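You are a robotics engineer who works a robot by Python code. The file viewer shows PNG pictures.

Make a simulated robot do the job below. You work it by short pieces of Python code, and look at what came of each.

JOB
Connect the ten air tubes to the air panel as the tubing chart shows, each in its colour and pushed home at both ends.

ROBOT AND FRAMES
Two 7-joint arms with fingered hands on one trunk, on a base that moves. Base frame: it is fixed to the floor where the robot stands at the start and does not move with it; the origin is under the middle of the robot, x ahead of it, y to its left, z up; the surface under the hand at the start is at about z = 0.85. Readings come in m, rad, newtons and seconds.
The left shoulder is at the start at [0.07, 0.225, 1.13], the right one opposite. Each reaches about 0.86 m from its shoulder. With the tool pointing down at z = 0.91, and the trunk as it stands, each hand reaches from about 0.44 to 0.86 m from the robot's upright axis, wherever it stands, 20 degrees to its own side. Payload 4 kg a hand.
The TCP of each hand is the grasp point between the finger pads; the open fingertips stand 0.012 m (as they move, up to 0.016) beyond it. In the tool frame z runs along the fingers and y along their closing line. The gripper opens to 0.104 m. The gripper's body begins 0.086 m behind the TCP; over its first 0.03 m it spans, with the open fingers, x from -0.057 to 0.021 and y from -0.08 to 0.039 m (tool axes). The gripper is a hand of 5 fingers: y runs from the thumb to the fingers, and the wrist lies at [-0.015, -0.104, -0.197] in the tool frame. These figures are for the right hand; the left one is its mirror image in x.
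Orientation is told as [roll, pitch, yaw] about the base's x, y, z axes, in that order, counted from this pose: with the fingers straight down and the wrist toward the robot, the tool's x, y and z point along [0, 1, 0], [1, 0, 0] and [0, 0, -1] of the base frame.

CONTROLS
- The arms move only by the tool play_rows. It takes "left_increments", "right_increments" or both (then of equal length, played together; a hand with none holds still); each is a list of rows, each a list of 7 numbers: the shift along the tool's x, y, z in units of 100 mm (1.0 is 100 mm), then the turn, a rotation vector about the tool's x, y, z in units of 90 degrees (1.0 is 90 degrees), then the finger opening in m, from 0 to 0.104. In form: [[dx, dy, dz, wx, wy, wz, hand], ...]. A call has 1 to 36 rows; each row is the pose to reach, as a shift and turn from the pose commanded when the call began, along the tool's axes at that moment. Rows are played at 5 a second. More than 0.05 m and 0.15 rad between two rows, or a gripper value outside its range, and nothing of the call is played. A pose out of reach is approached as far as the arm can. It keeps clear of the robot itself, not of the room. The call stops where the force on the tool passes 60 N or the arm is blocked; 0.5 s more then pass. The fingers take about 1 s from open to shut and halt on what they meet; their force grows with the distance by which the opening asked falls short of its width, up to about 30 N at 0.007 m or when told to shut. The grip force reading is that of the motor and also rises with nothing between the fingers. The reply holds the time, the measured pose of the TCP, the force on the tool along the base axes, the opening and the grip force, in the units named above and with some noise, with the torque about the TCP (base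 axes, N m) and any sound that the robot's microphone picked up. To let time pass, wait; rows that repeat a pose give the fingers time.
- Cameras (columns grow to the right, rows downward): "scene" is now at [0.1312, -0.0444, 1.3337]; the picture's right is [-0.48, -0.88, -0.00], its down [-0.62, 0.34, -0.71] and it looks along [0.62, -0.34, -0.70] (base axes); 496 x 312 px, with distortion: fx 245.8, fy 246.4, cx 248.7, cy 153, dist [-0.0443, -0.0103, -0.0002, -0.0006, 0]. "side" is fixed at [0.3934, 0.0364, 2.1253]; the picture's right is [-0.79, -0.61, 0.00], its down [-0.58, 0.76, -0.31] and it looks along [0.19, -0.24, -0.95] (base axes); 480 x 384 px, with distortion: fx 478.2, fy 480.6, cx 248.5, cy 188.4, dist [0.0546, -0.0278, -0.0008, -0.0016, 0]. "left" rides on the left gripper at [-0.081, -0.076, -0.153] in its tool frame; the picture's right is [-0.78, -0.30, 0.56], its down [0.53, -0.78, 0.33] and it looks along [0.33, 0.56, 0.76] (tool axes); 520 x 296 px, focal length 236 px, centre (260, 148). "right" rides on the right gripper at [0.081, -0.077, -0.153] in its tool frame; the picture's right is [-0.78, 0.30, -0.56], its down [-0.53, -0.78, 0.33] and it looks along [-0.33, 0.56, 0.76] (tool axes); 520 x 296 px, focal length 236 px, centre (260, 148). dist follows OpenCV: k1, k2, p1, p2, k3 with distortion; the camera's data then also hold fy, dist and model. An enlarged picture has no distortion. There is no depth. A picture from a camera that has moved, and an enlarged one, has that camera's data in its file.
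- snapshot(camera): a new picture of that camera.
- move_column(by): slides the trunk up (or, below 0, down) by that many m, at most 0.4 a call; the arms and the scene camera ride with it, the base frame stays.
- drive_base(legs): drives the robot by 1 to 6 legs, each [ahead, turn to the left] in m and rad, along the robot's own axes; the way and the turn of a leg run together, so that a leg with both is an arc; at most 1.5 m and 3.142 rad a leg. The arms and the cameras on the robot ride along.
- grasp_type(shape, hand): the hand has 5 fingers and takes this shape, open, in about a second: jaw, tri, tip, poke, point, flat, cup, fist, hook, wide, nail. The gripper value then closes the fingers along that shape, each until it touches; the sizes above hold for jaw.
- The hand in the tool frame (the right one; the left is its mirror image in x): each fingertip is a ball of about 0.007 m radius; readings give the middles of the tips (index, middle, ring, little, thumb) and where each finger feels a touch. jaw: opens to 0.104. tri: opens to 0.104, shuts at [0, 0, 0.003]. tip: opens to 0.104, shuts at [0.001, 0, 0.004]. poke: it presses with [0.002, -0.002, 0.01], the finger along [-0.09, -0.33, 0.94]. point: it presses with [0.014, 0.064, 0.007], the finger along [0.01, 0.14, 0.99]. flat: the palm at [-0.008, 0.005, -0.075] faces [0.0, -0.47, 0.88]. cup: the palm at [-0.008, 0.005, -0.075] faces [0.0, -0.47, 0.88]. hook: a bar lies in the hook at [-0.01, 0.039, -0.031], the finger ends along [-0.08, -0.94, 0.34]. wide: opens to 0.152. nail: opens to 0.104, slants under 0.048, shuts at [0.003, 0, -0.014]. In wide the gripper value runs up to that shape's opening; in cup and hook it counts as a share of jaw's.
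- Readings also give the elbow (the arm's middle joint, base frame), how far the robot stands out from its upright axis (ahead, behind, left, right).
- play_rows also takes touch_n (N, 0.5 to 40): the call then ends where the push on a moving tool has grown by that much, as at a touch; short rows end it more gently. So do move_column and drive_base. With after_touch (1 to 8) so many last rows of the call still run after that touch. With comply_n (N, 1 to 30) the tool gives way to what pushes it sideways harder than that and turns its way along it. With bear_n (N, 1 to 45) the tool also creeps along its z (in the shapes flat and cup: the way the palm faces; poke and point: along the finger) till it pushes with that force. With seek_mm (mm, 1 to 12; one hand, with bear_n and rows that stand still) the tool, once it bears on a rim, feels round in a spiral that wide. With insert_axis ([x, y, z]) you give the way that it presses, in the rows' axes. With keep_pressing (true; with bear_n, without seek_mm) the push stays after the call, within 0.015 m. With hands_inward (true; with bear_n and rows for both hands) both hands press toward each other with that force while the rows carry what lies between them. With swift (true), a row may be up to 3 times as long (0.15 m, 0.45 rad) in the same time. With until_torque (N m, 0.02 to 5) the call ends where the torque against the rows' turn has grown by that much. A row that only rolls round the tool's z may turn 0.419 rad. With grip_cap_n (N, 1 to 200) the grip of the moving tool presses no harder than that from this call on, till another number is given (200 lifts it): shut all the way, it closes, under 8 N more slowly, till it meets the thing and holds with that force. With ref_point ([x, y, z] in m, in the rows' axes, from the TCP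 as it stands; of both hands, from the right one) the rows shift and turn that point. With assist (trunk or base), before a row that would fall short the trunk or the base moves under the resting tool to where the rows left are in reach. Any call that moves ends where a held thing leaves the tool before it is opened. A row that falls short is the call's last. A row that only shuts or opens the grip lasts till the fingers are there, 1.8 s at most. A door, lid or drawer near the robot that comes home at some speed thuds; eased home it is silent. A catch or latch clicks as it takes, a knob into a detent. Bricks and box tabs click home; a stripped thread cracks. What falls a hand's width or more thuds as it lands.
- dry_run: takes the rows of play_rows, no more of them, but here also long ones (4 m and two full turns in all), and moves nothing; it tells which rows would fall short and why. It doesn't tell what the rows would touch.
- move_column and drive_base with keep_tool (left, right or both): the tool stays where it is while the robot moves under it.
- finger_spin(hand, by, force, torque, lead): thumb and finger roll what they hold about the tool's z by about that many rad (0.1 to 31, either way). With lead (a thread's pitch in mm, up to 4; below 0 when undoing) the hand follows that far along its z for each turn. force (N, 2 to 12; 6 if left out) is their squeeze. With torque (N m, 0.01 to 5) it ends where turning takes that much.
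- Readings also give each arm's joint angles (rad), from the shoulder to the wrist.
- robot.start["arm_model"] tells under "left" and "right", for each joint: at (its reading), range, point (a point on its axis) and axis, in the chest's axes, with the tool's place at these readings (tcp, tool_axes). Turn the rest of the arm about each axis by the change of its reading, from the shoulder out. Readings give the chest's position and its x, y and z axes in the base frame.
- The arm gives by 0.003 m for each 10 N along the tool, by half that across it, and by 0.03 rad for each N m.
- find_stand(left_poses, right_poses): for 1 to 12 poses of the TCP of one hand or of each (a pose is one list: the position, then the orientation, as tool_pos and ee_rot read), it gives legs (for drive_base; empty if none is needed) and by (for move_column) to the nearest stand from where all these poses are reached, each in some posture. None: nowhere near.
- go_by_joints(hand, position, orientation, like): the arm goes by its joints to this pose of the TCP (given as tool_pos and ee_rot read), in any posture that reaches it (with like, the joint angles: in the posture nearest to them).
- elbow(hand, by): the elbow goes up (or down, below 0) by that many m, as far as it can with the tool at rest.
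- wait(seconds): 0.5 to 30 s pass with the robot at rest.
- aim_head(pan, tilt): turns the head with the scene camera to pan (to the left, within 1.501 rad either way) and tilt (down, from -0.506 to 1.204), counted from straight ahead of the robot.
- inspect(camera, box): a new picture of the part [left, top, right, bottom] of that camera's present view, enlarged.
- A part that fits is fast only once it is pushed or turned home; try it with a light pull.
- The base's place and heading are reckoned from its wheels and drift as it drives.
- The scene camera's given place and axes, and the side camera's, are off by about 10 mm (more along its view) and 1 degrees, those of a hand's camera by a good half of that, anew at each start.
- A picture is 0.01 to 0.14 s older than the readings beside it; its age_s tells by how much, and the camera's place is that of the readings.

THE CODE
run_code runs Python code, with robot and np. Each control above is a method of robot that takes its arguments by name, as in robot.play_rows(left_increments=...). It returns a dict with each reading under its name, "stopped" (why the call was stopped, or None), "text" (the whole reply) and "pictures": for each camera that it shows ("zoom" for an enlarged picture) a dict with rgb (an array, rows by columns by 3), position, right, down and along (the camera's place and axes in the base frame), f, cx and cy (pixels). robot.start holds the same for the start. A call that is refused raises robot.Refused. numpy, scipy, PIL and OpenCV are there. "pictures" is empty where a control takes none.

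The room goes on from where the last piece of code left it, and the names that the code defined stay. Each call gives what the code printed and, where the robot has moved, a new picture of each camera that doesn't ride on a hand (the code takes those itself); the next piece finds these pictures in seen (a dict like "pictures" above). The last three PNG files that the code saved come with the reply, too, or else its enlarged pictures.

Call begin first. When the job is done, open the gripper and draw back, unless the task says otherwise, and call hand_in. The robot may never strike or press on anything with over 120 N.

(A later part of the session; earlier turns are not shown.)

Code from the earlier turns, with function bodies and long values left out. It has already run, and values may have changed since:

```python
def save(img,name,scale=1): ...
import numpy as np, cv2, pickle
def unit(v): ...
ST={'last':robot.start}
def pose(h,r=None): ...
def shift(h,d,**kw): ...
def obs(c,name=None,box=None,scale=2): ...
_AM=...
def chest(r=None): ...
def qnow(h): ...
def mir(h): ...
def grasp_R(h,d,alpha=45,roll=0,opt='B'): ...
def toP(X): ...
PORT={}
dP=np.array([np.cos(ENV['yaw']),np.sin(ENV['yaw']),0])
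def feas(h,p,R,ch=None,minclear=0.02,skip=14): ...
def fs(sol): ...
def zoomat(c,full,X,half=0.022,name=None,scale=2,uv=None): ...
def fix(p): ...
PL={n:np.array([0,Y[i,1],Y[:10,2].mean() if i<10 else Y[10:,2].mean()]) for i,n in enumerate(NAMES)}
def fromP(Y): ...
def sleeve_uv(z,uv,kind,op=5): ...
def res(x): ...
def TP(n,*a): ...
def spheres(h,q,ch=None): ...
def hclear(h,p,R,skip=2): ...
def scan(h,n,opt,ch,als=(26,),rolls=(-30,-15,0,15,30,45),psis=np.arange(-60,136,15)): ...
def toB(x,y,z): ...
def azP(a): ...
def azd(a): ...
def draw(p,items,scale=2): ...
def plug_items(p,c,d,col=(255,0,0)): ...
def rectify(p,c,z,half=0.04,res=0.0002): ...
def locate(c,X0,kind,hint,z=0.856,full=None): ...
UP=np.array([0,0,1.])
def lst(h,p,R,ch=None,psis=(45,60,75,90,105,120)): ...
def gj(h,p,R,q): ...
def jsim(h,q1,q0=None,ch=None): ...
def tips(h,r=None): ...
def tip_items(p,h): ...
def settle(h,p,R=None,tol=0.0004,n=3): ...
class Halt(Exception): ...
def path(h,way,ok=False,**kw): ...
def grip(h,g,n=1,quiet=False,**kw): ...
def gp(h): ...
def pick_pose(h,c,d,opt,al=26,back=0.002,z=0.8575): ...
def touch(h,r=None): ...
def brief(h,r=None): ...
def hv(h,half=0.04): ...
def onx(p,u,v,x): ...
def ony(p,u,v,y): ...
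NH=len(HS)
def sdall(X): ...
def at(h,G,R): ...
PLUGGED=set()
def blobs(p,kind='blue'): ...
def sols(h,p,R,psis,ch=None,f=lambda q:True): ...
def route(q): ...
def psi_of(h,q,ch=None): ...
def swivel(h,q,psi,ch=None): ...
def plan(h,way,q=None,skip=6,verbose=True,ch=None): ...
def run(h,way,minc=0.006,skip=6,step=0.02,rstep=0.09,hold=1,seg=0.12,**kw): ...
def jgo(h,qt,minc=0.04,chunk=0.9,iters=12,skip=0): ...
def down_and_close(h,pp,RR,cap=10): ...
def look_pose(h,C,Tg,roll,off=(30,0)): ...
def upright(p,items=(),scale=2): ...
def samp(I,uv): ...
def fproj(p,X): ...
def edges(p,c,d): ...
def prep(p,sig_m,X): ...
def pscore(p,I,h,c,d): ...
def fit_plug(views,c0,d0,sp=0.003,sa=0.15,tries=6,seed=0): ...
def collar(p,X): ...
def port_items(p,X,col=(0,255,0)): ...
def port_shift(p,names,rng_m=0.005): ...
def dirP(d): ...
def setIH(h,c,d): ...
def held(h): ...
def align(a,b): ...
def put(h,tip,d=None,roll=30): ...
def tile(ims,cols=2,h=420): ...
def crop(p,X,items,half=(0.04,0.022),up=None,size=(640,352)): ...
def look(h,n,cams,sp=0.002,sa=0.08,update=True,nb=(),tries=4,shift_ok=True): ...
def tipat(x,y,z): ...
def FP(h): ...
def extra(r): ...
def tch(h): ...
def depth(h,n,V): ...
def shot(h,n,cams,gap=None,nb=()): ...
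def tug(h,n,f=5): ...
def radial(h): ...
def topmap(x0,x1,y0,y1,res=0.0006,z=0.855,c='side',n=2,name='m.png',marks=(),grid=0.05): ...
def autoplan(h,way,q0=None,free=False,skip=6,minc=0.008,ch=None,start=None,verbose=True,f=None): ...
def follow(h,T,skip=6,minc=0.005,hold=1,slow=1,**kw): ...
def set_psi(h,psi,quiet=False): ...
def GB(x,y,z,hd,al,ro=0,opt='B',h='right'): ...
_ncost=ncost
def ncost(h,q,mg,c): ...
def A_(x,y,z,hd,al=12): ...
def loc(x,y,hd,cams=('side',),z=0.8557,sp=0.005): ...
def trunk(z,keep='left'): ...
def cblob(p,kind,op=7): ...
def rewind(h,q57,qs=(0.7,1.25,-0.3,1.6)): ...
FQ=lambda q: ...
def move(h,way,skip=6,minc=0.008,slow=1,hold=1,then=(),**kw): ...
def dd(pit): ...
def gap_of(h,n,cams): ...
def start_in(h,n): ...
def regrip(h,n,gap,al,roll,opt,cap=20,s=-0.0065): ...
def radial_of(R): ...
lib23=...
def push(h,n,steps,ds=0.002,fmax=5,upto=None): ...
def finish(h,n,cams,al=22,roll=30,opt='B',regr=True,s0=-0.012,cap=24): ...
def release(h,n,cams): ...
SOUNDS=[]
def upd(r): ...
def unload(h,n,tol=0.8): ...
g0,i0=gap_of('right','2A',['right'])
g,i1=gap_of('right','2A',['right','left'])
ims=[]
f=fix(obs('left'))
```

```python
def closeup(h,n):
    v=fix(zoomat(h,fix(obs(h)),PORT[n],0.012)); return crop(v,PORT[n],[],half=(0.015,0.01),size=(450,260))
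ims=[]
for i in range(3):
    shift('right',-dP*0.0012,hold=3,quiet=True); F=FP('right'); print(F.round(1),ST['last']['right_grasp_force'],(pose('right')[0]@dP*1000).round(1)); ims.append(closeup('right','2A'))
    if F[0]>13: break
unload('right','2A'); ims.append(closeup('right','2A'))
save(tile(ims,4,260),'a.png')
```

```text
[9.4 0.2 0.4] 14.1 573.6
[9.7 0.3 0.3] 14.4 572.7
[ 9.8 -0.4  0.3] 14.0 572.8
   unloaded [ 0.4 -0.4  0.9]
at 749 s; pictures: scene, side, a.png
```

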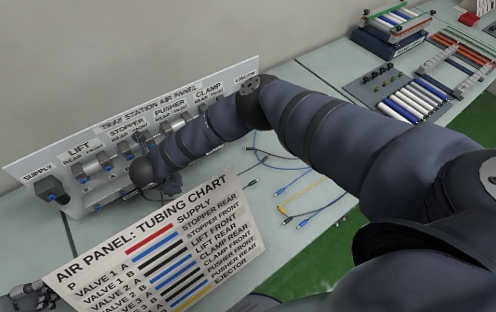

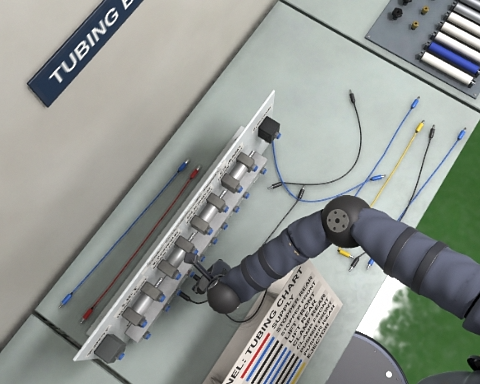

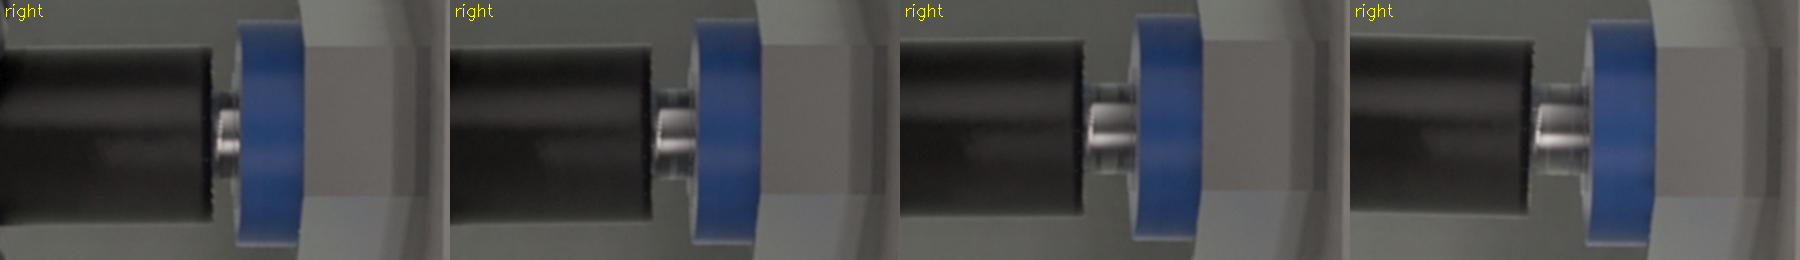

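```python
def gapmm(h,n):
    """gap between sleeve and collar along both flanks, in the hand's own camera"""
    v=fix(zoomat(h,fix(obs(h)),PORT[n],0.012)); vv=unit(PORT[n]-v['position']); nn=unit(np.cross(dP,vv)); s=np.arange(-0.012,0.006,0.00005); I=cv2.GaussianBlur(v['rgb'].astype(np.float32),(0,0),1.2)
    return v,s,[np.mean([samp(I,fproj(v,PORT[n]+np.outer(s,dP)+nn*sg*a)) for a in(0.0040,0.0046)],0) for sg in(1,-1)]
regrip('right','2A',0.0035,22,30,'B',cap=24,s=-0.0105)
ims=[]
for i in range(16):
    s=push('right','2A',1,0.002,fmax=40); F=FP('right'); ims.append(closeup('right','2A')); cv2.putText(ims[-1],'%.1f N'%-F[0],(300,20),0,0.6,(255,255,0),1)
    if s or -F[0]>30: break
save(tile(ims[-12:],4,220),'a.png')
```

```text
unloaded [ 0.4 -0.4  0.9]
t=751.4 right p=[ 0.5716 -0.001   0.9161] e=[ 0.381  0.523 -1.503] F=[ 0.4  0.1 -0.4] gap=0.0188 gf=0.1
   q [ 1.22   0.086 -2.066  1.162 -2.126  1.019  0.01 ] psi 75 (0.019, 'plug1B', 3)
t=753.8 right p=[ 0.5714 -0.0019  0.9166] e=[ 0.383  0.523 -1.503] F=[ 0.1 -0.5  0.4] gap=0.0048 gf=23.9
   right_touch: [[0.0045, 0.003, -0.0108], -, -, -, [0.0036, -0.0077, -0.0115]]
   push (mm:N) 11.7:3.7  F [-3.7 -0.5  0.1] gf 23.6 gap 0.0047
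   push (mm:N) 11.9:6.1  F [-6.1 -0.8  0.6] gf 24.4 gap 0.0048
   push (mm:N) 11.1:9.6  F [-9.6 -1.   1.1] gf 24.5 gap 0.0048
   push (mm:N) 12.7:10.8  F [-10.8  -0.9   0.8] gf 23.7 gap 0.0045
   push (mm:N) 14.7:11.3  F [-11.3  -0.8   1.7] gf 23.7 gap 0.0045
   push (mm:N) 14.3:13.0  F [-13.   -1.1   1.7] gf 23.6 gap 0.0041
   push (mm:N) 14.7:16.2  F [-16.2  -1.7   2.1] gf 23.9 gap 0.0042
   push (mm:N) 17.5:18.2  F [-18.2  -2.3   2.1] gf 23.5 gap 0.0048
   push (mm:N) 18.6:19.6  F [-19.6  -1.9   2.5] gf 24.3 gap 0.0049
   push (mm:N) 19.8:21.9  F [-21.9  -2.7   2.6] gf 24.1 gap 0.0054
   push (mm:N) 19.7:24.1  F [-24.1  -3.1   3.4] gf 24.2 gap 0.0051
   push (mm:N) 20.9:26.0  F [-26.   -2.8   3. ] gf 24.3 gap 0.0052
   push (mm:N) 21.8:28.5  F [-28.5  -3.4   3.3] gf 24.4 gap 0.0057
   push (mm:N) 29.3:19.1  F [-19.1  -2.8   2.6] gf 24.4 gap 0.0057
   push (mm:N) 29.3:20.1  F [-20.1  -2.8   4. ] gf 23.8 gap 0.0058
   push (mm:N) 30.6:22.9  F [-22.9  -2.5   4.5] gf 24.0 gap 0.0058
at 768 s; pictures: scene, side, a.png
```

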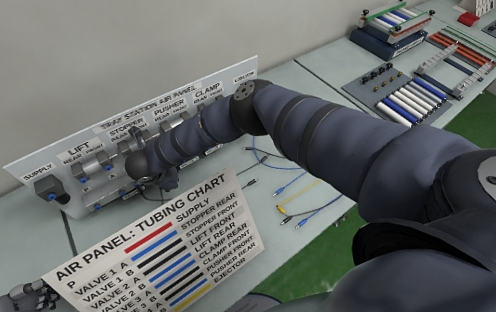

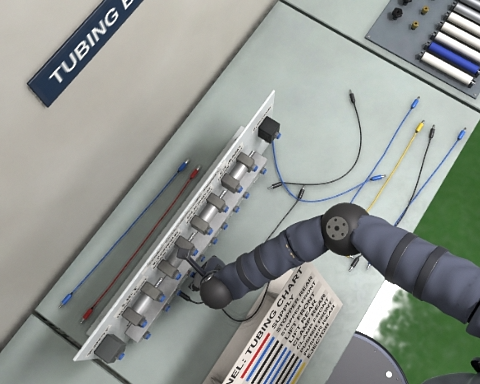

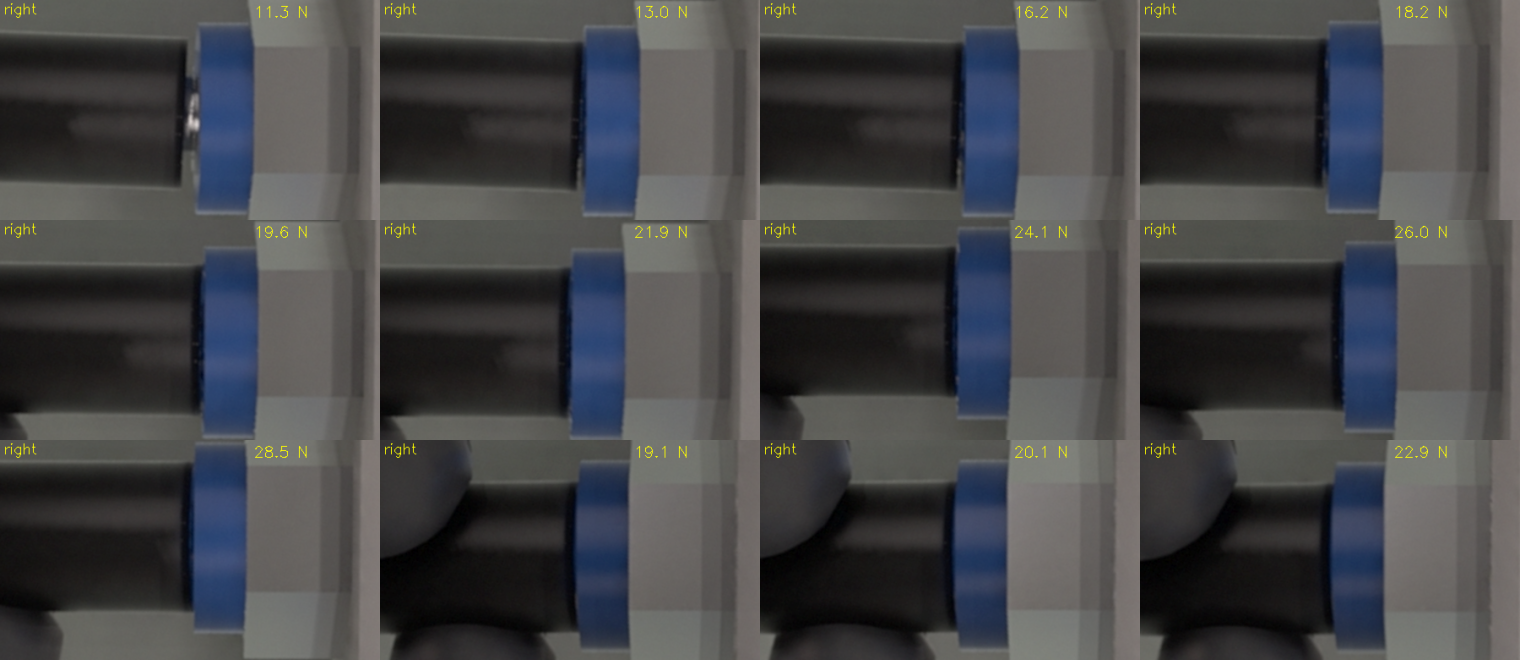

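```python
regrip('right','2A',0.0,22,30,'B',cap=20,s=0.0); upd(robot.wait(seconds=0.6))
def pulltest(h,n,fmax=13.5,steps=12):
    ims=[closeup(h,n)]; Fs=[]
    for i in range(steps):
        shift(h,-dP*0.0013,hold=3,quiet=True); F=FP(h); Fs.append(round(F[0],1))
        if F[0]>7: ims.append(closeup(h,n)); cv2.putText(ims[-1],'%.1f N'%F[0],(300,20),0,0.6,(255,255,0),1)
        if F[0]>fmax or (len(Fs)>3 and F[0]>7 and Fs[-1]-Fs[-3]<0.9): break
    print('   pull',[float(f) for f in Fs]); return ims
ims=pulltest('right','2A'); save(tile(ims[-8:],4,220),'a.png')
```

```text
unloaded [-0.6 -0.4  2.3]
t=776.4 right p=[0.5838 0.0003 0.9193] e=[ 0.388  0.527 -1.506] F=[ 0.   1.  -0.9] gap=0.0188 gf=0.1
   q [ 1.215  0.073 -2.053  1.107 -2.107  1.005 -0.033] psi 75 (0.009, 'lports', 2)
t=779.0 right p=[0.5839 0.0004 0.9194] e=[ 0.385  0.528 -1.508] F=[ 2.1 -0.2  1.8] gap=0.003 gf=20.1
   right_touch: [[0.0063, 0.0037, -0.0104], -, -, -, [0.0033, -0.0075, -0.011]]
   pull [3.3, 4.3, 6.6, 8.5, 9.5, 9.7, 9.5]
at 786 s; pictures: scene, side, a.png
```

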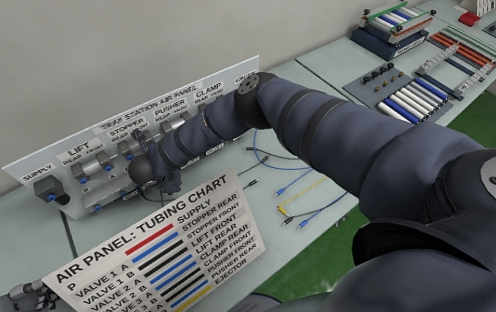

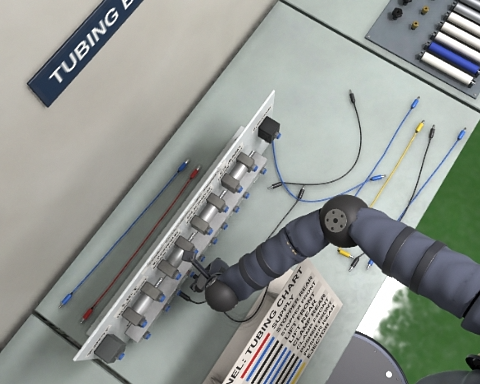

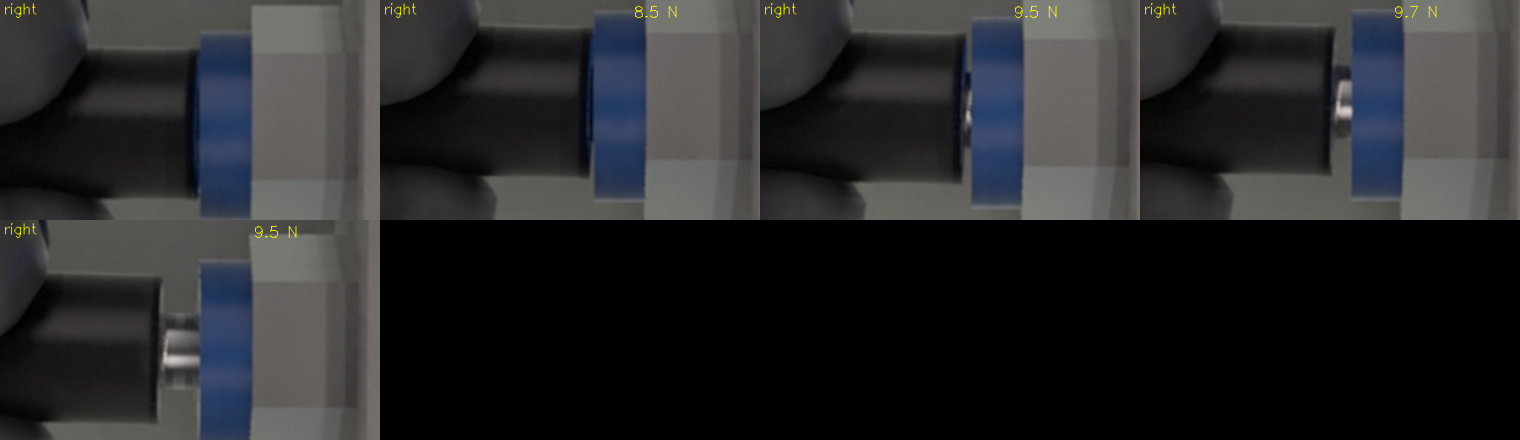

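```python
regrip('right','2A',0.0032,22,30,'B',cap=22,s=-0.008)
r=shift('right',dP*0.014,step=0.0035,hold=3); print(FP('right')); ims=[closeup('right','2A')]
unload('right','2A'); grip('right',0.02,n=5,quiet=True); PLUGGED.add('2A'); ims.append(closeup('right','2A'))
p,R=pose('right'); run('right',[(p+radial_of(R)*0.03-dP*0.004,R)],skip=2,step=0.008,minc=0.0)
R2=grasp_R('right',dP,26,3,'B'); cpl=PORT['1B']-dP*0.016
PLUGGED.discard('1B')
W=[at('right',cpl+UP*0.03-dP*0.006,R2),at('right',cpl-UP*0.0005,R2)]
plan('right',W,skip=2); save(tile(ims,4,220),'a.png')
```

```text
unloaded [ 0.4 -1.3  0.6]
t=791.6 right p=[ 0.5739 -0.0028  0.917 ] e=[ 0.386  0.528 -1.499] F=[-0.2 -0.7 -0.8] gap=0.0184 gf=0.0
   q [ 1.23   0.084 -2.084  1.157 -2.114  1.     0.01 ] psi 74 (0.018, 'lports', 2)
t=794.4 right p=[ 0.5738 -0.0029  0.9174] e=[ 0.386  0.528 -1.499] F=[-0.5 -0.5  0.4] gap=0.0041 gf=21.3
   right_touch: [[0.0036, 0.0023, -0.011], -, -, -, [0.0027, -0.0077, -0.0131]]
t=795.9 right p=[ 0.5795 -0.0016  0.9174] e=[ 0.387  0.522 -1.5  ] F=[-13.9  -1.7   1.2] gap=0.0047 gf=21.9
   right_touch: [[0.0031, 0.0033, -0.0109], -, -, -, [0.0012, -0.0083, -0.0123]]
[-14.4081  -0.7976   2.21  ]
   unloaded [ 0.4 -0.2  0.6]
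t=806.4 right p=[ 0.5739 -0.0172  0.9433] e=[ 0.388  0.521 -1.495] F=[ 0.2 -0.4  0. ] gap=0.0198 gf=0.1
   q [ 1.292  0.15  -2.075  1.274 -2.115  1.038  0.03 ] psi 73 (0.018, 'lports', 2)
  err 0.0046 (0.012, 'plug2A', 2) [ 1.16 -0.35 -2.18  0.7  -2.1   1.43 -0.1 ] psi 72
  err 0.0531 (-0.007, 'plug2A', 9) [ 1.   -0.35 -2.06  0.44 -2.28  1.37 -0.21] psi 82
at 806 s; pictures: scene, side, a.png
```

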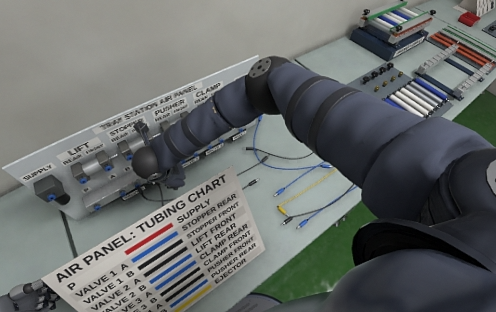

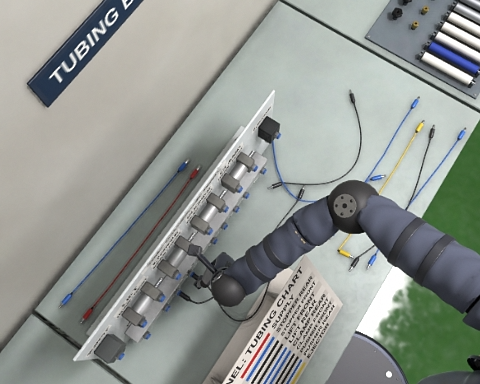

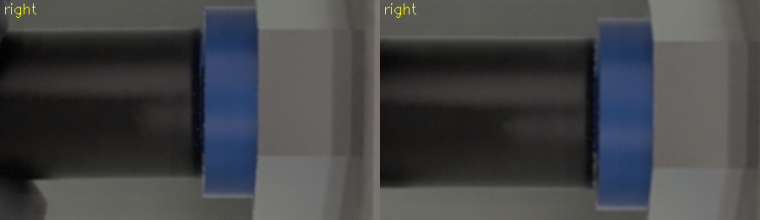

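```python
PLUGGED.add('1B')
OUT=[GB(-0.045,0.02,1.02,0,24,30),GB(-0.05,-0.1,1.10,0,24,30),GB(-0.10,-0.35,1.2,20,24,20),GB(-0.2,-0.62,1.3,20,24,20)]
PS=np.arange(30,128,7.5)
def ncost(h,q,mg,c): return _ncost(h,q,mg,c)+0.15*abs(psi_of(h,q)-80)/30+1.0*max(0,0.05-c)/0.03
move('right',OUT,skip=2)
topmap(-0.42,0.1,-0.80,0.2,n=3,res=0.0008);
```

```text
plan 30 rows cost 4.5 min margin 0.30 min arm clear 0.054 psi [72, 82, 82, 82, 90, 97, 97, 105, 112, 120] 
     q0 [ 1.29  0.15 -2.08  1.27 -2.12  1.04  0.03] q1 [ 0.22  1.4   0.28  1.14 -1.89  1.48 -2.29]
t=819.0 right p=[ 0.4441 -0.7092  1.2856] e=[ 0.415  0.35  -1.15 ] F=[ 0.8 -0.1  0.3] gap=0.0198 gf=0.1
   q [-0.04  1.51  0.38  1.13 -1.72  1.38 -2.27] psi 108 (0.378, 'plate', 3)
at 819 s; pictures: scene, side, m.png
```

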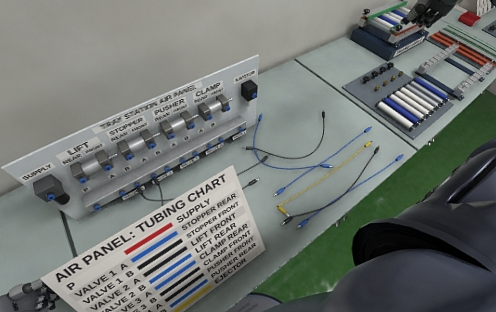

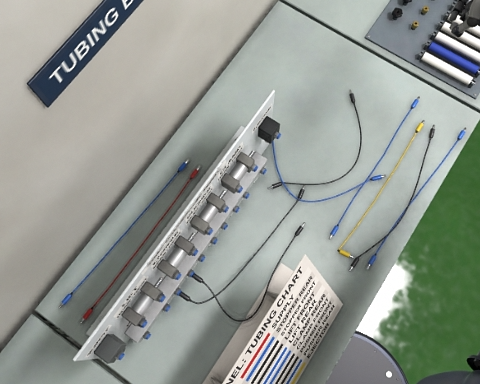

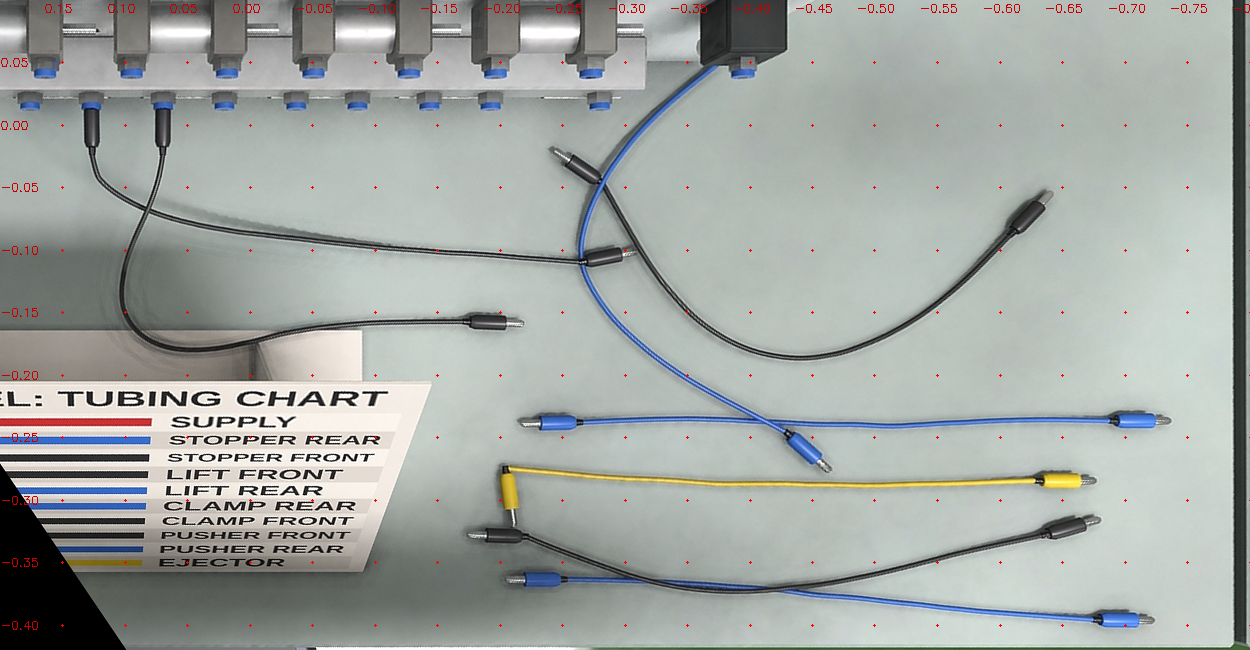

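```python
import glob
import os,inspect as _insp
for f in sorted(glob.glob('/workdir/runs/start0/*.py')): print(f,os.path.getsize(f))
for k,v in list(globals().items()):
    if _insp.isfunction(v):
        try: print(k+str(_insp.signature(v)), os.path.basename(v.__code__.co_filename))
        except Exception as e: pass
```

```text
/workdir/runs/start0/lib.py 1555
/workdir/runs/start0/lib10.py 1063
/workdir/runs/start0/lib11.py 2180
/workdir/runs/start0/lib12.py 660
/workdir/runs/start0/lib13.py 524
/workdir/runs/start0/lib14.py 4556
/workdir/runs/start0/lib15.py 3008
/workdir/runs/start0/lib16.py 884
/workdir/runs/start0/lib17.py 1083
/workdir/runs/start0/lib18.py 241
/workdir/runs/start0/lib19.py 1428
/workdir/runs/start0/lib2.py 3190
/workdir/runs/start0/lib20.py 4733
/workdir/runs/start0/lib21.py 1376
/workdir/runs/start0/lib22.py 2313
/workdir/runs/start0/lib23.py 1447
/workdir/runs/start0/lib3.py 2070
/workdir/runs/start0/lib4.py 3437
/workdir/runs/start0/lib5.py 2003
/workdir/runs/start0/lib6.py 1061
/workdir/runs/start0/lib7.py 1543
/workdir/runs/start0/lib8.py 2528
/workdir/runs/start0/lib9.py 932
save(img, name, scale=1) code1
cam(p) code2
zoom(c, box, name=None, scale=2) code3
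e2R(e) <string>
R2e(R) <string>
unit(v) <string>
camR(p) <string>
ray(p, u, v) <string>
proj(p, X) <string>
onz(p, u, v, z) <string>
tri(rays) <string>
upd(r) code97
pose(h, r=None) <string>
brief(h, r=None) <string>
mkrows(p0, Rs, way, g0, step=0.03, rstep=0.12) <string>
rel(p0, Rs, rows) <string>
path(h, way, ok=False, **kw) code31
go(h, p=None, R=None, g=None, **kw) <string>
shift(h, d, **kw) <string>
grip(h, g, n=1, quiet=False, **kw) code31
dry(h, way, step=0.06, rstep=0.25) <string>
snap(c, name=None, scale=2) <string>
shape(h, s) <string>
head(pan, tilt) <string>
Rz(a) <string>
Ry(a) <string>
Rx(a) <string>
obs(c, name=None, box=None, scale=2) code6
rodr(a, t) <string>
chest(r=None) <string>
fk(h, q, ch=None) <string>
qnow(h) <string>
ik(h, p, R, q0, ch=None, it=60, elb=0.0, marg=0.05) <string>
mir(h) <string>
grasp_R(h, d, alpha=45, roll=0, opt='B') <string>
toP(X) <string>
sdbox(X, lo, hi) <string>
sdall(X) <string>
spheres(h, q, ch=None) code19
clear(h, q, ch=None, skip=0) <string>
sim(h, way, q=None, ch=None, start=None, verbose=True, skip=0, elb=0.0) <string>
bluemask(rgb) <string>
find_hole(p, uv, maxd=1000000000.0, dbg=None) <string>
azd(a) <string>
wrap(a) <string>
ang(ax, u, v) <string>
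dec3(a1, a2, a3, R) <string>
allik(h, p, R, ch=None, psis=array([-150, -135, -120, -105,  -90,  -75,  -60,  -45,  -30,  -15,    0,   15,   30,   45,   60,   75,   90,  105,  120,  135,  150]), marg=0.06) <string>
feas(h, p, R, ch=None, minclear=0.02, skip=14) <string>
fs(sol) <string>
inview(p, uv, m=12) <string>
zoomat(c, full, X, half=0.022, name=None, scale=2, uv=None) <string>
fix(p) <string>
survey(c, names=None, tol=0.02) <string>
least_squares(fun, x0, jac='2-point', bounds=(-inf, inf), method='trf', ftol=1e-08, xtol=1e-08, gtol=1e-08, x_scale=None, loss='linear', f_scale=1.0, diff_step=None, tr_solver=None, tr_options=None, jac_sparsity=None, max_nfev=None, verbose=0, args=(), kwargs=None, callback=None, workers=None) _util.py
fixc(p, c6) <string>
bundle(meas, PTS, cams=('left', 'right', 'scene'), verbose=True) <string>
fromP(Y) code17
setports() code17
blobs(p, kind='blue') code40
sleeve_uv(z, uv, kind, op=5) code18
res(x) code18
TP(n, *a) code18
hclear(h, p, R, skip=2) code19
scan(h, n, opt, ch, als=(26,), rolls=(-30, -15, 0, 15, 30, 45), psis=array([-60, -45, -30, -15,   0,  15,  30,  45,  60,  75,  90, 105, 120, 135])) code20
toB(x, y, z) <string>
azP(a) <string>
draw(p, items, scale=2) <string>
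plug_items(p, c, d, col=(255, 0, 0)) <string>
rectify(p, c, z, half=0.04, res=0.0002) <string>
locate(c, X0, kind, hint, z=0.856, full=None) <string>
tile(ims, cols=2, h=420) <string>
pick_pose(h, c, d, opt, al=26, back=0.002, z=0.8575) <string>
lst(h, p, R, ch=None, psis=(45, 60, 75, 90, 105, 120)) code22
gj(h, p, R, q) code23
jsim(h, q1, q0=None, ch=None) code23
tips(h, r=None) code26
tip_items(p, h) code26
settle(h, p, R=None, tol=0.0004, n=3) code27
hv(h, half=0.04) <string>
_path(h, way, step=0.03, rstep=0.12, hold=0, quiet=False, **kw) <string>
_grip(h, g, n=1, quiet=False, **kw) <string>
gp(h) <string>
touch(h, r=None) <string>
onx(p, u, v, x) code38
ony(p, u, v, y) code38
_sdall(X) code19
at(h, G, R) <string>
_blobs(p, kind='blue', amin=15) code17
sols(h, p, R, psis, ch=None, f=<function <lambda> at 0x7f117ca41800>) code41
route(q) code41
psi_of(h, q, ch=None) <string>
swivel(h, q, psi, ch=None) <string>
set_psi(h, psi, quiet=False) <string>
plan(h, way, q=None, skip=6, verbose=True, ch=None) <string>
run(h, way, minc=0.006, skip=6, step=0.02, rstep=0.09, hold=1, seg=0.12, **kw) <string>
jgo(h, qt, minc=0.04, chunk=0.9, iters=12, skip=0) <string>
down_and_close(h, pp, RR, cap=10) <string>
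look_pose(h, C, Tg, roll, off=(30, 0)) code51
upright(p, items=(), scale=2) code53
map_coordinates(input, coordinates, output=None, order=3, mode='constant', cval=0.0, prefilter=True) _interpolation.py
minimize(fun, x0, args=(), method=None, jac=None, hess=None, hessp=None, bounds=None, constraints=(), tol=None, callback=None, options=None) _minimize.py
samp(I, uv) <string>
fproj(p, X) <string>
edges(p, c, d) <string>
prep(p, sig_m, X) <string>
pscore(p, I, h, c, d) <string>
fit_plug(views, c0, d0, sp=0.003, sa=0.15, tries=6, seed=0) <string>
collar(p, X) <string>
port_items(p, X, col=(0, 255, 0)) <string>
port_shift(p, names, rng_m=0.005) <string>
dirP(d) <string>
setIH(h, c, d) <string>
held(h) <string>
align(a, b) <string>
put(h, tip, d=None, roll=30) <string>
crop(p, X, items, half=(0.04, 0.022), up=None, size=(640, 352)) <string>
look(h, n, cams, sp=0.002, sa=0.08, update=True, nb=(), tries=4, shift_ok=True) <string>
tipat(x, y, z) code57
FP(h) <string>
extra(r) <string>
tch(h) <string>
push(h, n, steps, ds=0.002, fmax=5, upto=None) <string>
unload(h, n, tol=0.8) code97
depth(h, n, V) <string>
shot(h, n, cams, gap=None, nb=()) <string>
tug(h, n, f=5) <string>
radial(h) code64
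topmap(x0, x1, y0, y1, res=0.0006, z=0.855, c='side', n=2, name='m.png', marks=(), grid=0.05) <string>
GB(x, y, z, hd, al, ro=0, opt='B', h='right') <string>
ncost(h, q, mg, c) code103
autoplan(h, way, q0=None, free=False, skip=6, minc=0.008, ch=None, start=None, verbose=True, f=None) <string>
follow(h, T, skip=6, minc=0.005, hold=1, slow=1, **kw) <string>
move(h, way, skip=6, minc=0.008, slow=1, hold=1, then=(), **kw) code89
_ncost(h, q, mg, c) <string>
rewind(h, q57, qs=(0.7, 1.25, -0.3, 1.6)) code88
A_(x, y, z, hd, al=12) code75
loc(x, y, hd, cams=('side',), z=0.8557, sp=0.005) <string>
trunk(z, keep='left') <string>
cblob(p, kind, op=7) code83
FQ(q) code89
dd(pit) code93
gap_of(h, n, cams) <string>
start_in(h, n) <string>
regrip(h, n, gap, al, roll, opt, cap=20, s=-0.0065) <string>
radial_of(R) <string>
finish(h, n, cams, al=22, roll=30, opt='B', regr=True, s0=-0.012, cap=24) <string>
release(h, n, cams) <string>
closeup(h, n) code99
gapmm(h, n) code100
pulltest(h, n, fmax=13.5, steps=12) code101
at 819 s; pictures: none, as the robot has not moved
```

```python
topmap(-0.45,0.32,-0.85,0.42,res=0.0008,n=3,name='m.png')
s=obs('side'); sc=obs('scene'); l=obs('left')
save(tile([s['rgb'],sc['rgb'],l['rgb']],cols=2,h=600),'a.png')
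print(robot.start['text'][:1500])
```

```text
time: 0.0
left_tool_pos: [0.5576, -0.029, 1.3001]
left_ee_rot: [-0.001, 0.001, 0.001]
left_ft_force: [0.0, 1.0, -0.3]
left_ft_torque: [0.04, 0.03, -0.02]
left_finger_gap: 0.1034
left_grasp_force: 0.0
left_shape: jaw
left_fingertips: [[-0.0059, 0.0572, 0.0032], [0.0103, 0.0592, 0.0032], [0.0279, 0.0597, 0.0007], [0.0431, 0.0573, -0.0191], [-0.0003, -0.0592, 0.002]]
left_joint angles: [2.208, 0.038, -1.314, 0.991, -1.721, 1.78, -2.206]
left_elbow: [0.3342, 0.217, 1.3317]
right_tool_pos: [0.4321, -0.4309, 1.225]
right_ee_rot: [-0.002, 0.002, 0.0]
right_ft_force: [-0.7, 0.6, -0.5]
right_ft_torque: [-0.01, 0.0, 0.0]
right_finger_gap: 0.1037
right_grasp_force: 0.1
right_shape: jaw
right_fingertips: [[0.0061, 0.0578, 0.0023], [-0.012, 0.0595, 0.0039], [-0.0276, 0.0597, 0.0003], [-0.0432, 0.0572, -0.0188], [0.0001, -0.0594, 0.0021]]
right_joint angles: [0.182, 2.021, 0.377, 1.719, 1.953, -1.395, 0.3]
right_elbow: [0.0575, -0.5184, 1.2829]
trunk travel left (down, up): [-0.625, 0.315]
robot x, y, heading: [-0.0007, -0.0024, -0.001]
stands out: [0.633, 0.27, 0.308, 0.593]
chest position: [0.0016, -0.0007, 1.1301]
chest axes: [[1.0, 0.0, -0.0002], [0.0, 1.0, 0.0002], [0.0002, -0.0002, 1.0]]
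head pan, tilt: [-0.499, 0.78]
at 819 s; pictures: m.png, a.png
```

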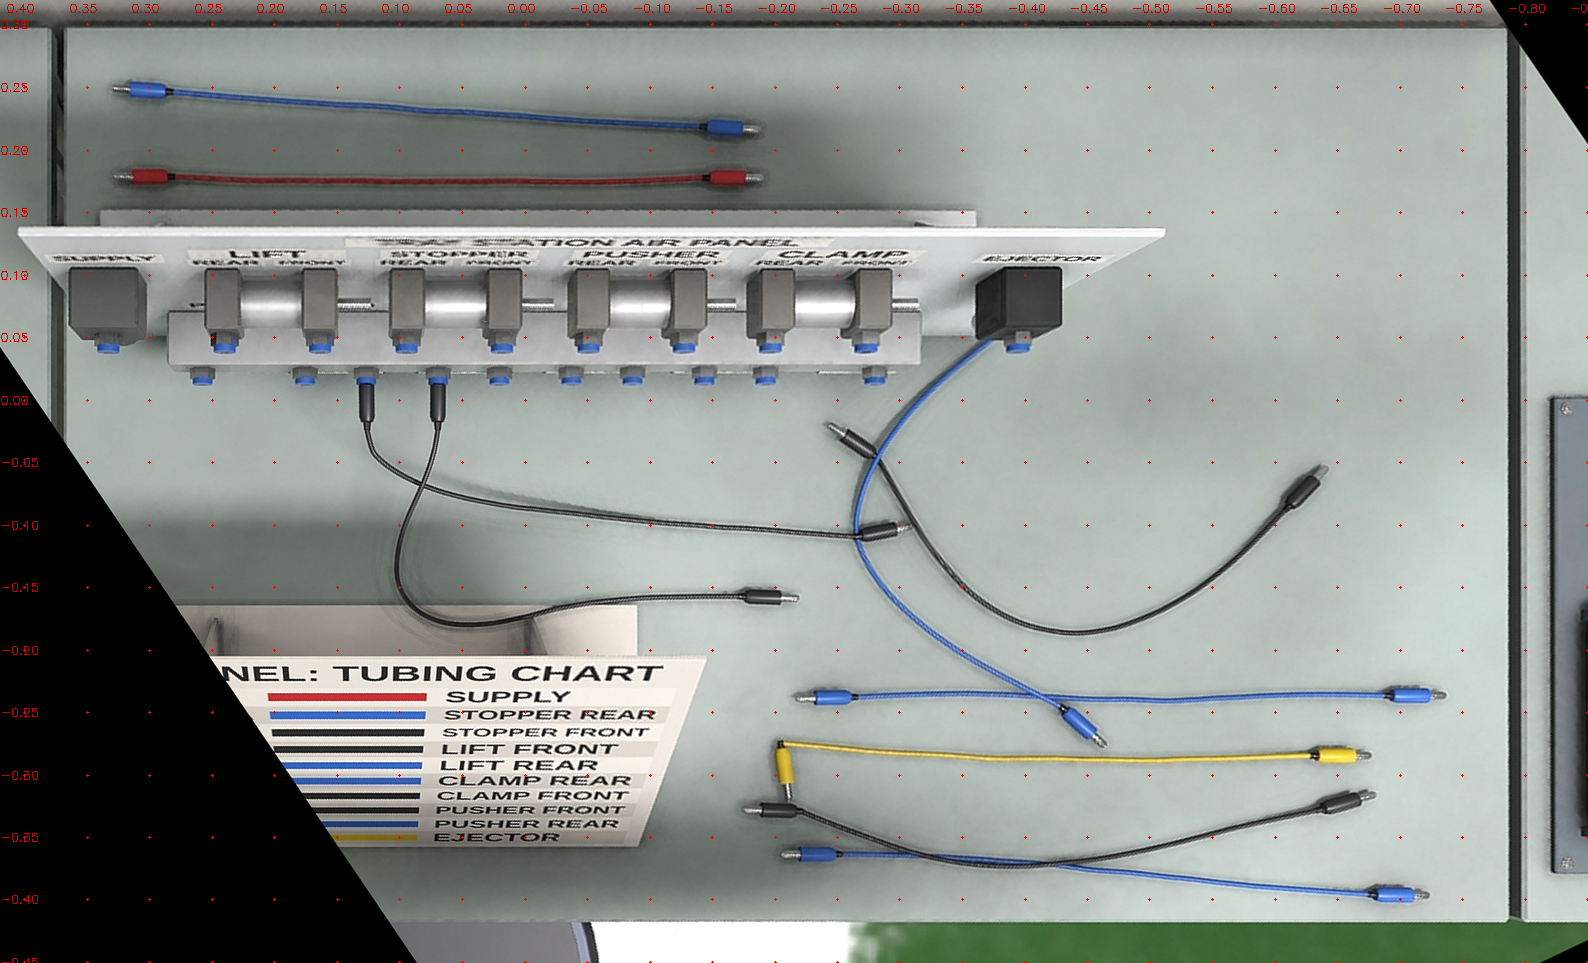

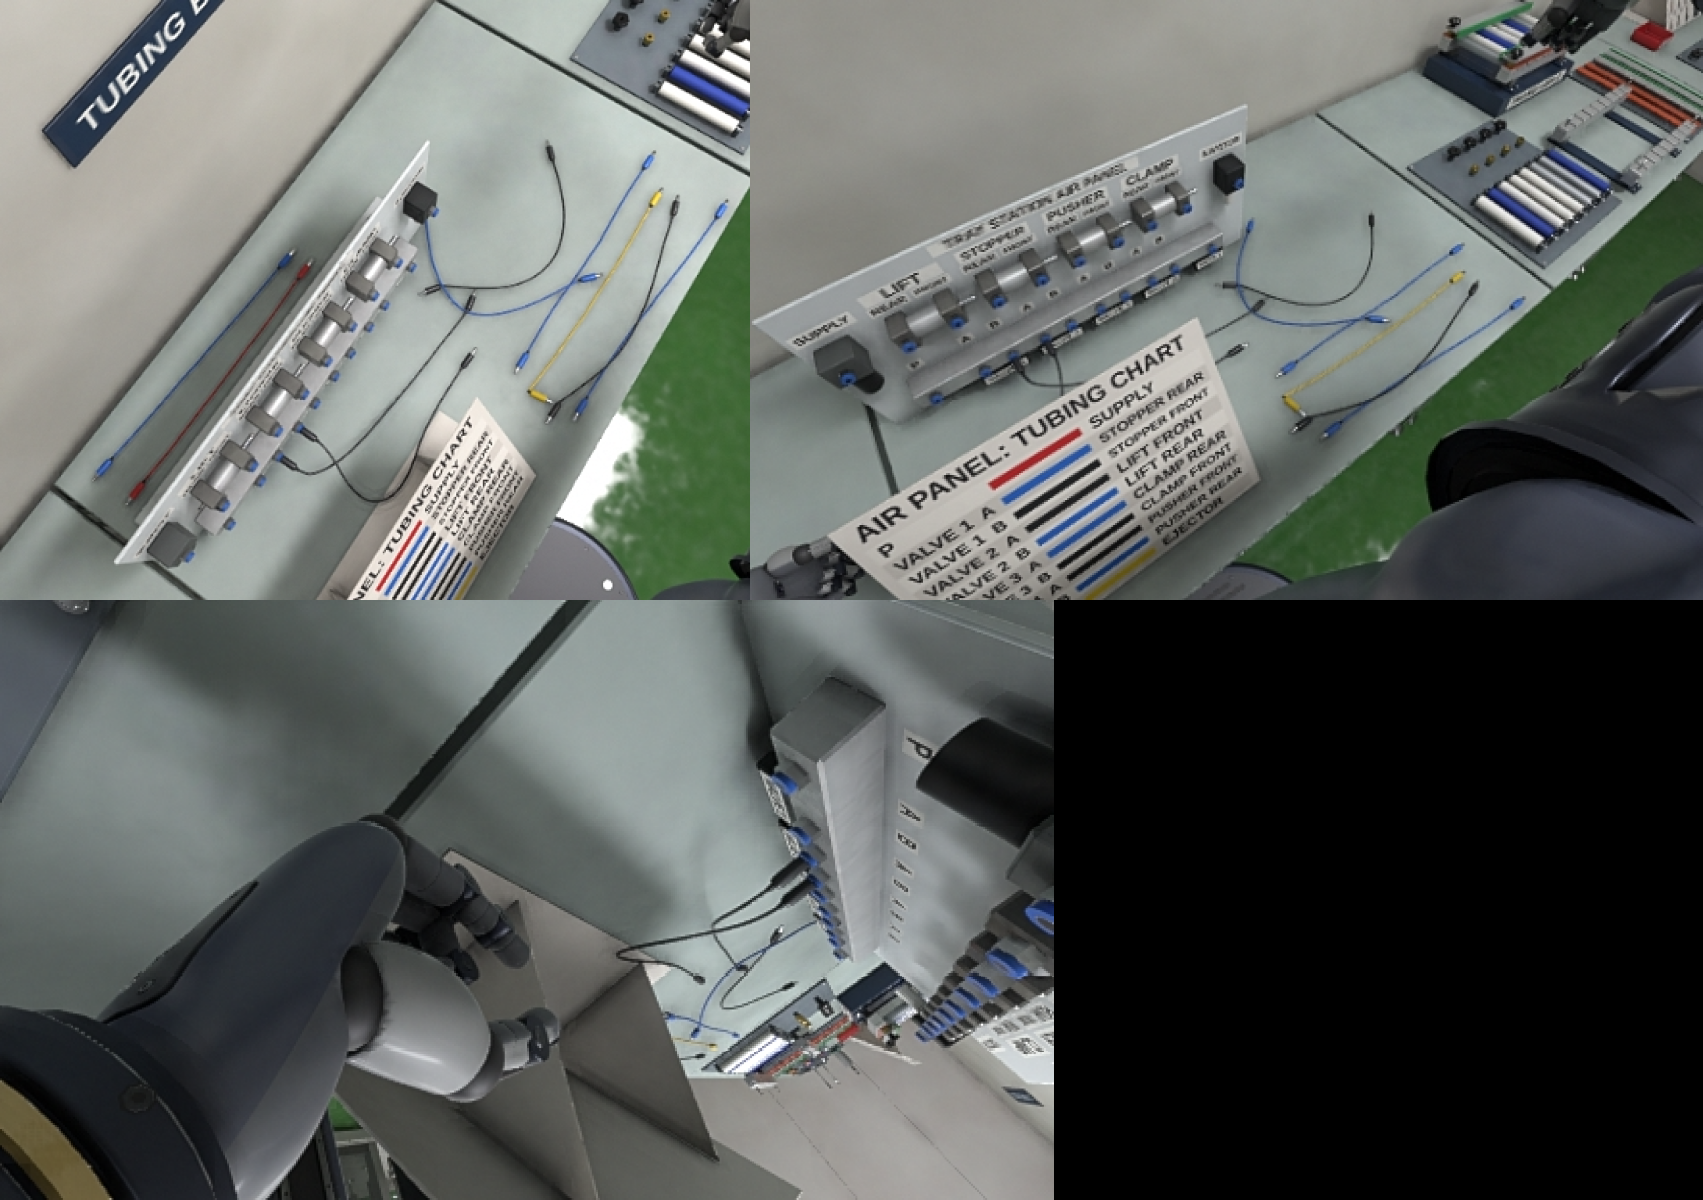

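```python
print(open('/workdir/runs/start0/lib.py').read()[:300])
print(FQ(qnow('right')), _AM['right']['lo'],_AM['right']['hi'])
def chz(z): 
    t,C=chest(); t=t.copy(); t[2]=z; return t,C
for n in ('2B',):
  for al in (12,18,24,30):
    for ro in (0,10,20,30):
        R=grasp_R('right',dP,al,ro,'A'); p,_=at('right',PORT[n]-dP*0.024,R)
        print(n,al,ro,hclear('right',p,R,2),*[fs(feas('right',p,R,chz(z),0.01,NH)) for z in (1.2,1.3,1.42)],sep=' | ')
c,d,ims=loc(-0.258,-0.445,-135); save(tile(ims),'a.png')
```

```text
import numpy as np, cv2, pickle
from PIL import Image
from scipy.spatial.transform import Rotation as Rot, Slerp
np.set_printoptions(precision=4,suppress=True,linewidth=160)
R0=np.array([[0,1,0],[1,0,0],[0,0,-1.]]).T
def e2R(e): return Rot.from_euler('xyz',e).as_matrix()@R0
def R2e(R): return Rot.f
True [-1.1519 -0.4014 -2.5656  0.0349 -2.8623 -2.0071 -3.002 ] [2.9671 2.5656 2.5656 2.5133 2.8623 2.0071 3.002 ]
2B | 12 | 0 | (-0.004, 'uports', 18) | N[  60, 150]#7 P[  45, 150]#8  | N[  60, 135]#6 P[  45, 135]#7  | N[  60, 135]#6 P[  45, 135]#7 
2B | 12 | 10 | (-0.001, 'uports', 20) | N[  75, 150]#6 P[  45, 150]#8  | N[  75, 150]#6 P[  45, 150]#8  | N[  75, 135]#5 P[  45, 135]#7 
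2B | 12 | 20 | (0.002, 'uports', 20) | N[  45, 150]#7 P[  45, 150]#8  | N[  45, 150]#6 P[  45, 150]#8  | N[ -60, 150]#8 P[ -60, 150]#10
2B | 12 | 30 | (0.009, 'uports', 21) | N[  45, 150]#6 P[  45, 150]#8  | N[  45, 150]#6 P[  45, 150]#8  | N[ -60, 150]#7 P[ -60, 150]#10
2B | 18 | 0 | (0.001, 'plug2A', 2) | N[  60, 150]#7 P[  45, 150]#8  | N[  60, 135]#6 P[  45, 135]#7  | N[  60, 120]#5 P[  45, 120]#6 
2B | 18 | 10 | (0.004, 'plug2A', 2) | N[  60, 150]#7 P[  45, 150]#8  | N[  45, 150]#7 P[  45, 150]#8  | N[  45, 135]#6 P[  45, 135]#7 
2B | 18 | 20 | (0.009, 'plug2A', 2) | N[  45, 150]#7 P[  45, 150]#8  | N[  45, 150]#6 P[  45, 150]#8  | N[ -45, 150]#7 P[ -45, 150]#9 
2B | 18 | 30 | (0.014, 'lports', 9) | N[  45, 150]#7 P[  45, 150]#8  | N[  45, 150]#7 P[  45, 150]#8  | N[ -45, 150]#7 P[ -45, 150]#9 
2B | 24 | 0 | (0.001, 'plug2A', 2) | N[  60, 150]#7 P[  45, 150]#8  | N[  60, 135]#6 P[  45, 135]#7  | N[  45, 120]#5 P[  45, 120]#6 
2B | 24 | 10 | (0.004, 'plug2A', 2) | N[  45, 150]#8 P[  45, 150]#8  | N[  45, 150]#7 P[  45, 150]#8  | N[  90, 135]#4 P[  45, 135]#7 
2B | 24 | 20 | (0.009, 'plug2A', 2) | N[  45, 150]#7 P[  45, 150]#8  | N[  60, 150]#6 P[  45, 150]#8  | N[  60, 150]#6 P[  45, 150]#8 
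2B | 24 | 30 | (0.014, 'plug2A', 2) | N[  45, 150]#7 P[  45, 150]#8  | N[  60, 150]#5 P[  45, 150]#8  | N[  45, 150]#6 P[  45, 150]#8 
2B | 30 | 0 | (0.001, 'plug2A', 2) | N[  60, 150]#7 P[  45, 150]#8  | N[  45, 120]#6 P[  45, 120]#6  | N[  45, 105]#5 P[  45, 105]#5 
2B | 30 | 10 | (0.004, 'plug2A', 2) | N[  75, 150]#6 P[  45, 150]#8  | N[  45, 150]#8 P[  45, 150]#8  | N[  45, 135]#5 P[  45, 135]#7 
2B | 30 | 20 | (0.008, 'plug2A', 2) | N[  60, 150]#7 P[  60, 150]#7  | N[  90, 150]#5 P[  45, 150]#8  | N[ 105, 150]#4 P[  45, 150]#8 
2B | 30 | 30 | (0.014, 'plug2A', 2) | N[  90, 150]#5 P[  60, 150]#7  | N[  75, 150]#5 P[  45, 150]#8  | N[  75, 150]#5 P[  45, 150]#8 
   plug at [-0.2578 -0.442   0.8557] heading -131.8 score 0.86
at 819 s; pictures: a.png
```

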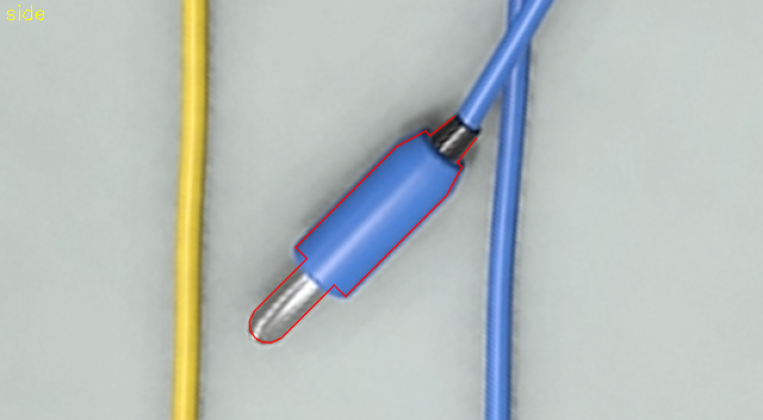

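```python
h='right'
def GA(x,y,z,hd,al,ro=0,h='right'): return GB(x,y,z,hd,al,ro,'A',h)
def pickp(h,c,d,opt,al,roll=0,back=0.002,z=0.8575):
    R=grasp_R(h,d,al,roll*mir(h),opt); return at(h,np.r_[(c-d*back)[:2],z],R)
cB,dB=c,d
pp,RR=pickp(h,cB,dB,'A',33,4,0.001)
print(RR[:,1], hclear(h,pp,RR,2), fs(feas(h,pp,RR,None,0.01,NH)))
pre=[(pp+UP*0.15,RR),(pp+UP*0.03,RR)]
HANG=[GA(-0.22,-0.41,0.98,-120,40,5),GA(-0.13,-0.40,1.18,-80,48,10),GA(-0.04,-0.44,1.33,-45,50,15),GA(-0.03,-0.45,1.39,-30,50,15)]
DOWN=[GA(-0.02,-0.38,1.39,-20,50,15),GA(-0.03,-0.35,1.315,-15,50,15),GA(-0.06,-0.22,1.24,0,45,20),GA(-0.07,-0.08,1.12,0,35,20),GA(-0.06,0.0,1.0,0,28,20),GA(-0.045,0.027,0.931,0,24,20)]
for z in (1.42,1.3):
    print(z, fs(feas(h,pp,RR,chz(z),0.01,NH)),[fs(feas(h,*w,chz(z),0.01,NH)) for w in HANG+DOWN])
T=autoplan(h,pre+HANG+DOWN,skip=2,f=FQ)
T=autoplan(h,pre+HANG+DOWN,skip=2,f=FQ,free=True)
```

```text
[ 0.787  -0.6131  0.0698] (0.001, 'table', 3) N[-150, 150]#15P[-135, 150]#9 
1.42 N[-150, 150]#15P[-135, 150]#9  ['N[-150, 150]#9 P[-150, 150]#5 ', 'N[-150, 150]#11               ', 'N[-150, 150]#18P[-150, 150]#18', 'N[-150, 150]#16P[-150, 150]#19', 'N[ -60, 150]#10P[ -60, 150]#14', 'N[  45, 150]#6 P[ -60, 150]#14', 'N[ -30, 150]#7 P[ -45, 150]#11', 'N[-150, 150]#6 P[-150, 150]#9 ', 'N[  45, 150]#6 P[  45, 150]#8 ', 'N[  60, 150]#6 P[  45, 150]#8 ']
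1.3 N[-150, 150]#9 P[-150, 150]#3  ['N[-150, 150]#9 P[-150,  45]#3 ', 'N[-150, 150]#11P[ -45, 135]#6 ', 'N[-150, 150]#19P[-150, 150]#17', 'N[-150, 150]#17P[-150, 150]#19', 'N[ -60, 150]#13P[ -60, 150]#15', 'N[ -60, 150]#11P[ -60, 150]#14', 'N[  45, 150]#6 P[ -45, 150]#11', 'N[  60, 150]#8 P[  45, 150]#9 ', 'N[  60, 150]#7 P[  60, 150]#7 ', 'N[  60, 150]#6 P[  45, 150]#8 ']
   no continuous posture at row 11 of 66 [-0.2574 -0.4645  1.0218] [-0.26  1.26 -0.13  1.9  -2.79  1.4  -1.96]
   plan 54 rows cost 7.3 min margin 0.36 min arm clear 0.045 psi [82, 82, 90, 90, 105, 112, 105, 97, 97, 97, 97] 
     q0 [ 0.12  1.25 -0.75  1.88  0.17 -1.48  1.31] q1 [ 0.82  0.5  -1.44  1.08  2.5  -0.52 -2.18]
at 819 s; pictures: none, as the robot has not moved
```

```python
rewind('right',(1.3,-0.9,0.4))
print(qnow(h),pose(h)[0])
grip(h,0.021,n=3,quiet=True)
move(h,pre,skip=2,then=HANG+DOWN)
c2,d2,ims=loc(-0.258,-0.442,-132,cams=('right',)); save(tile(ims+[draw(hv(h,0.05),[],1)]),'a.png')
```

```text
jgo -> [-0.642  1.796  0.62   1.593 -1.047  0.093 -2.517] psi 81 [ 0.6501 -0.4398  1.4373]
   jgo -> [-0.663  1.782  0.654  1.599  1.283  0.536  0.405] psi 83 [ 0.6351 -0.4218  1.5352]
   jgo -> [-0.419  1.902  0.279  1.6    1.384 -0.756  0.443] psi 71 [ 0.5598 -0.5569  1.2841]
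[-0.419  1.902  0.279  1.6    1.384 -0.756  0.443] [ 0.5598 -0.5569  1.2841]
   no continuous posture at row 1 of 66 [-0.0905 -0.4717  1.2603] [-0.42  1.9   0.28  1.6   1.39 -0.75  0.44]
Traceback (most recent call last):
  File "code114", line 4, in <module>
    move(h,pre,skip=2,then=HANG+DOWN)
    ~~~~^^^^^^^^^^^^^^^^^^^^^^^^^^^^^
  File "code89", line 5, in move
    if T is None: raise Halt('no plan')
                  ^^^^^^^^^^^^^^^^^^^^^
Halt: no plan
at 844 s; pictures: scene, side
```

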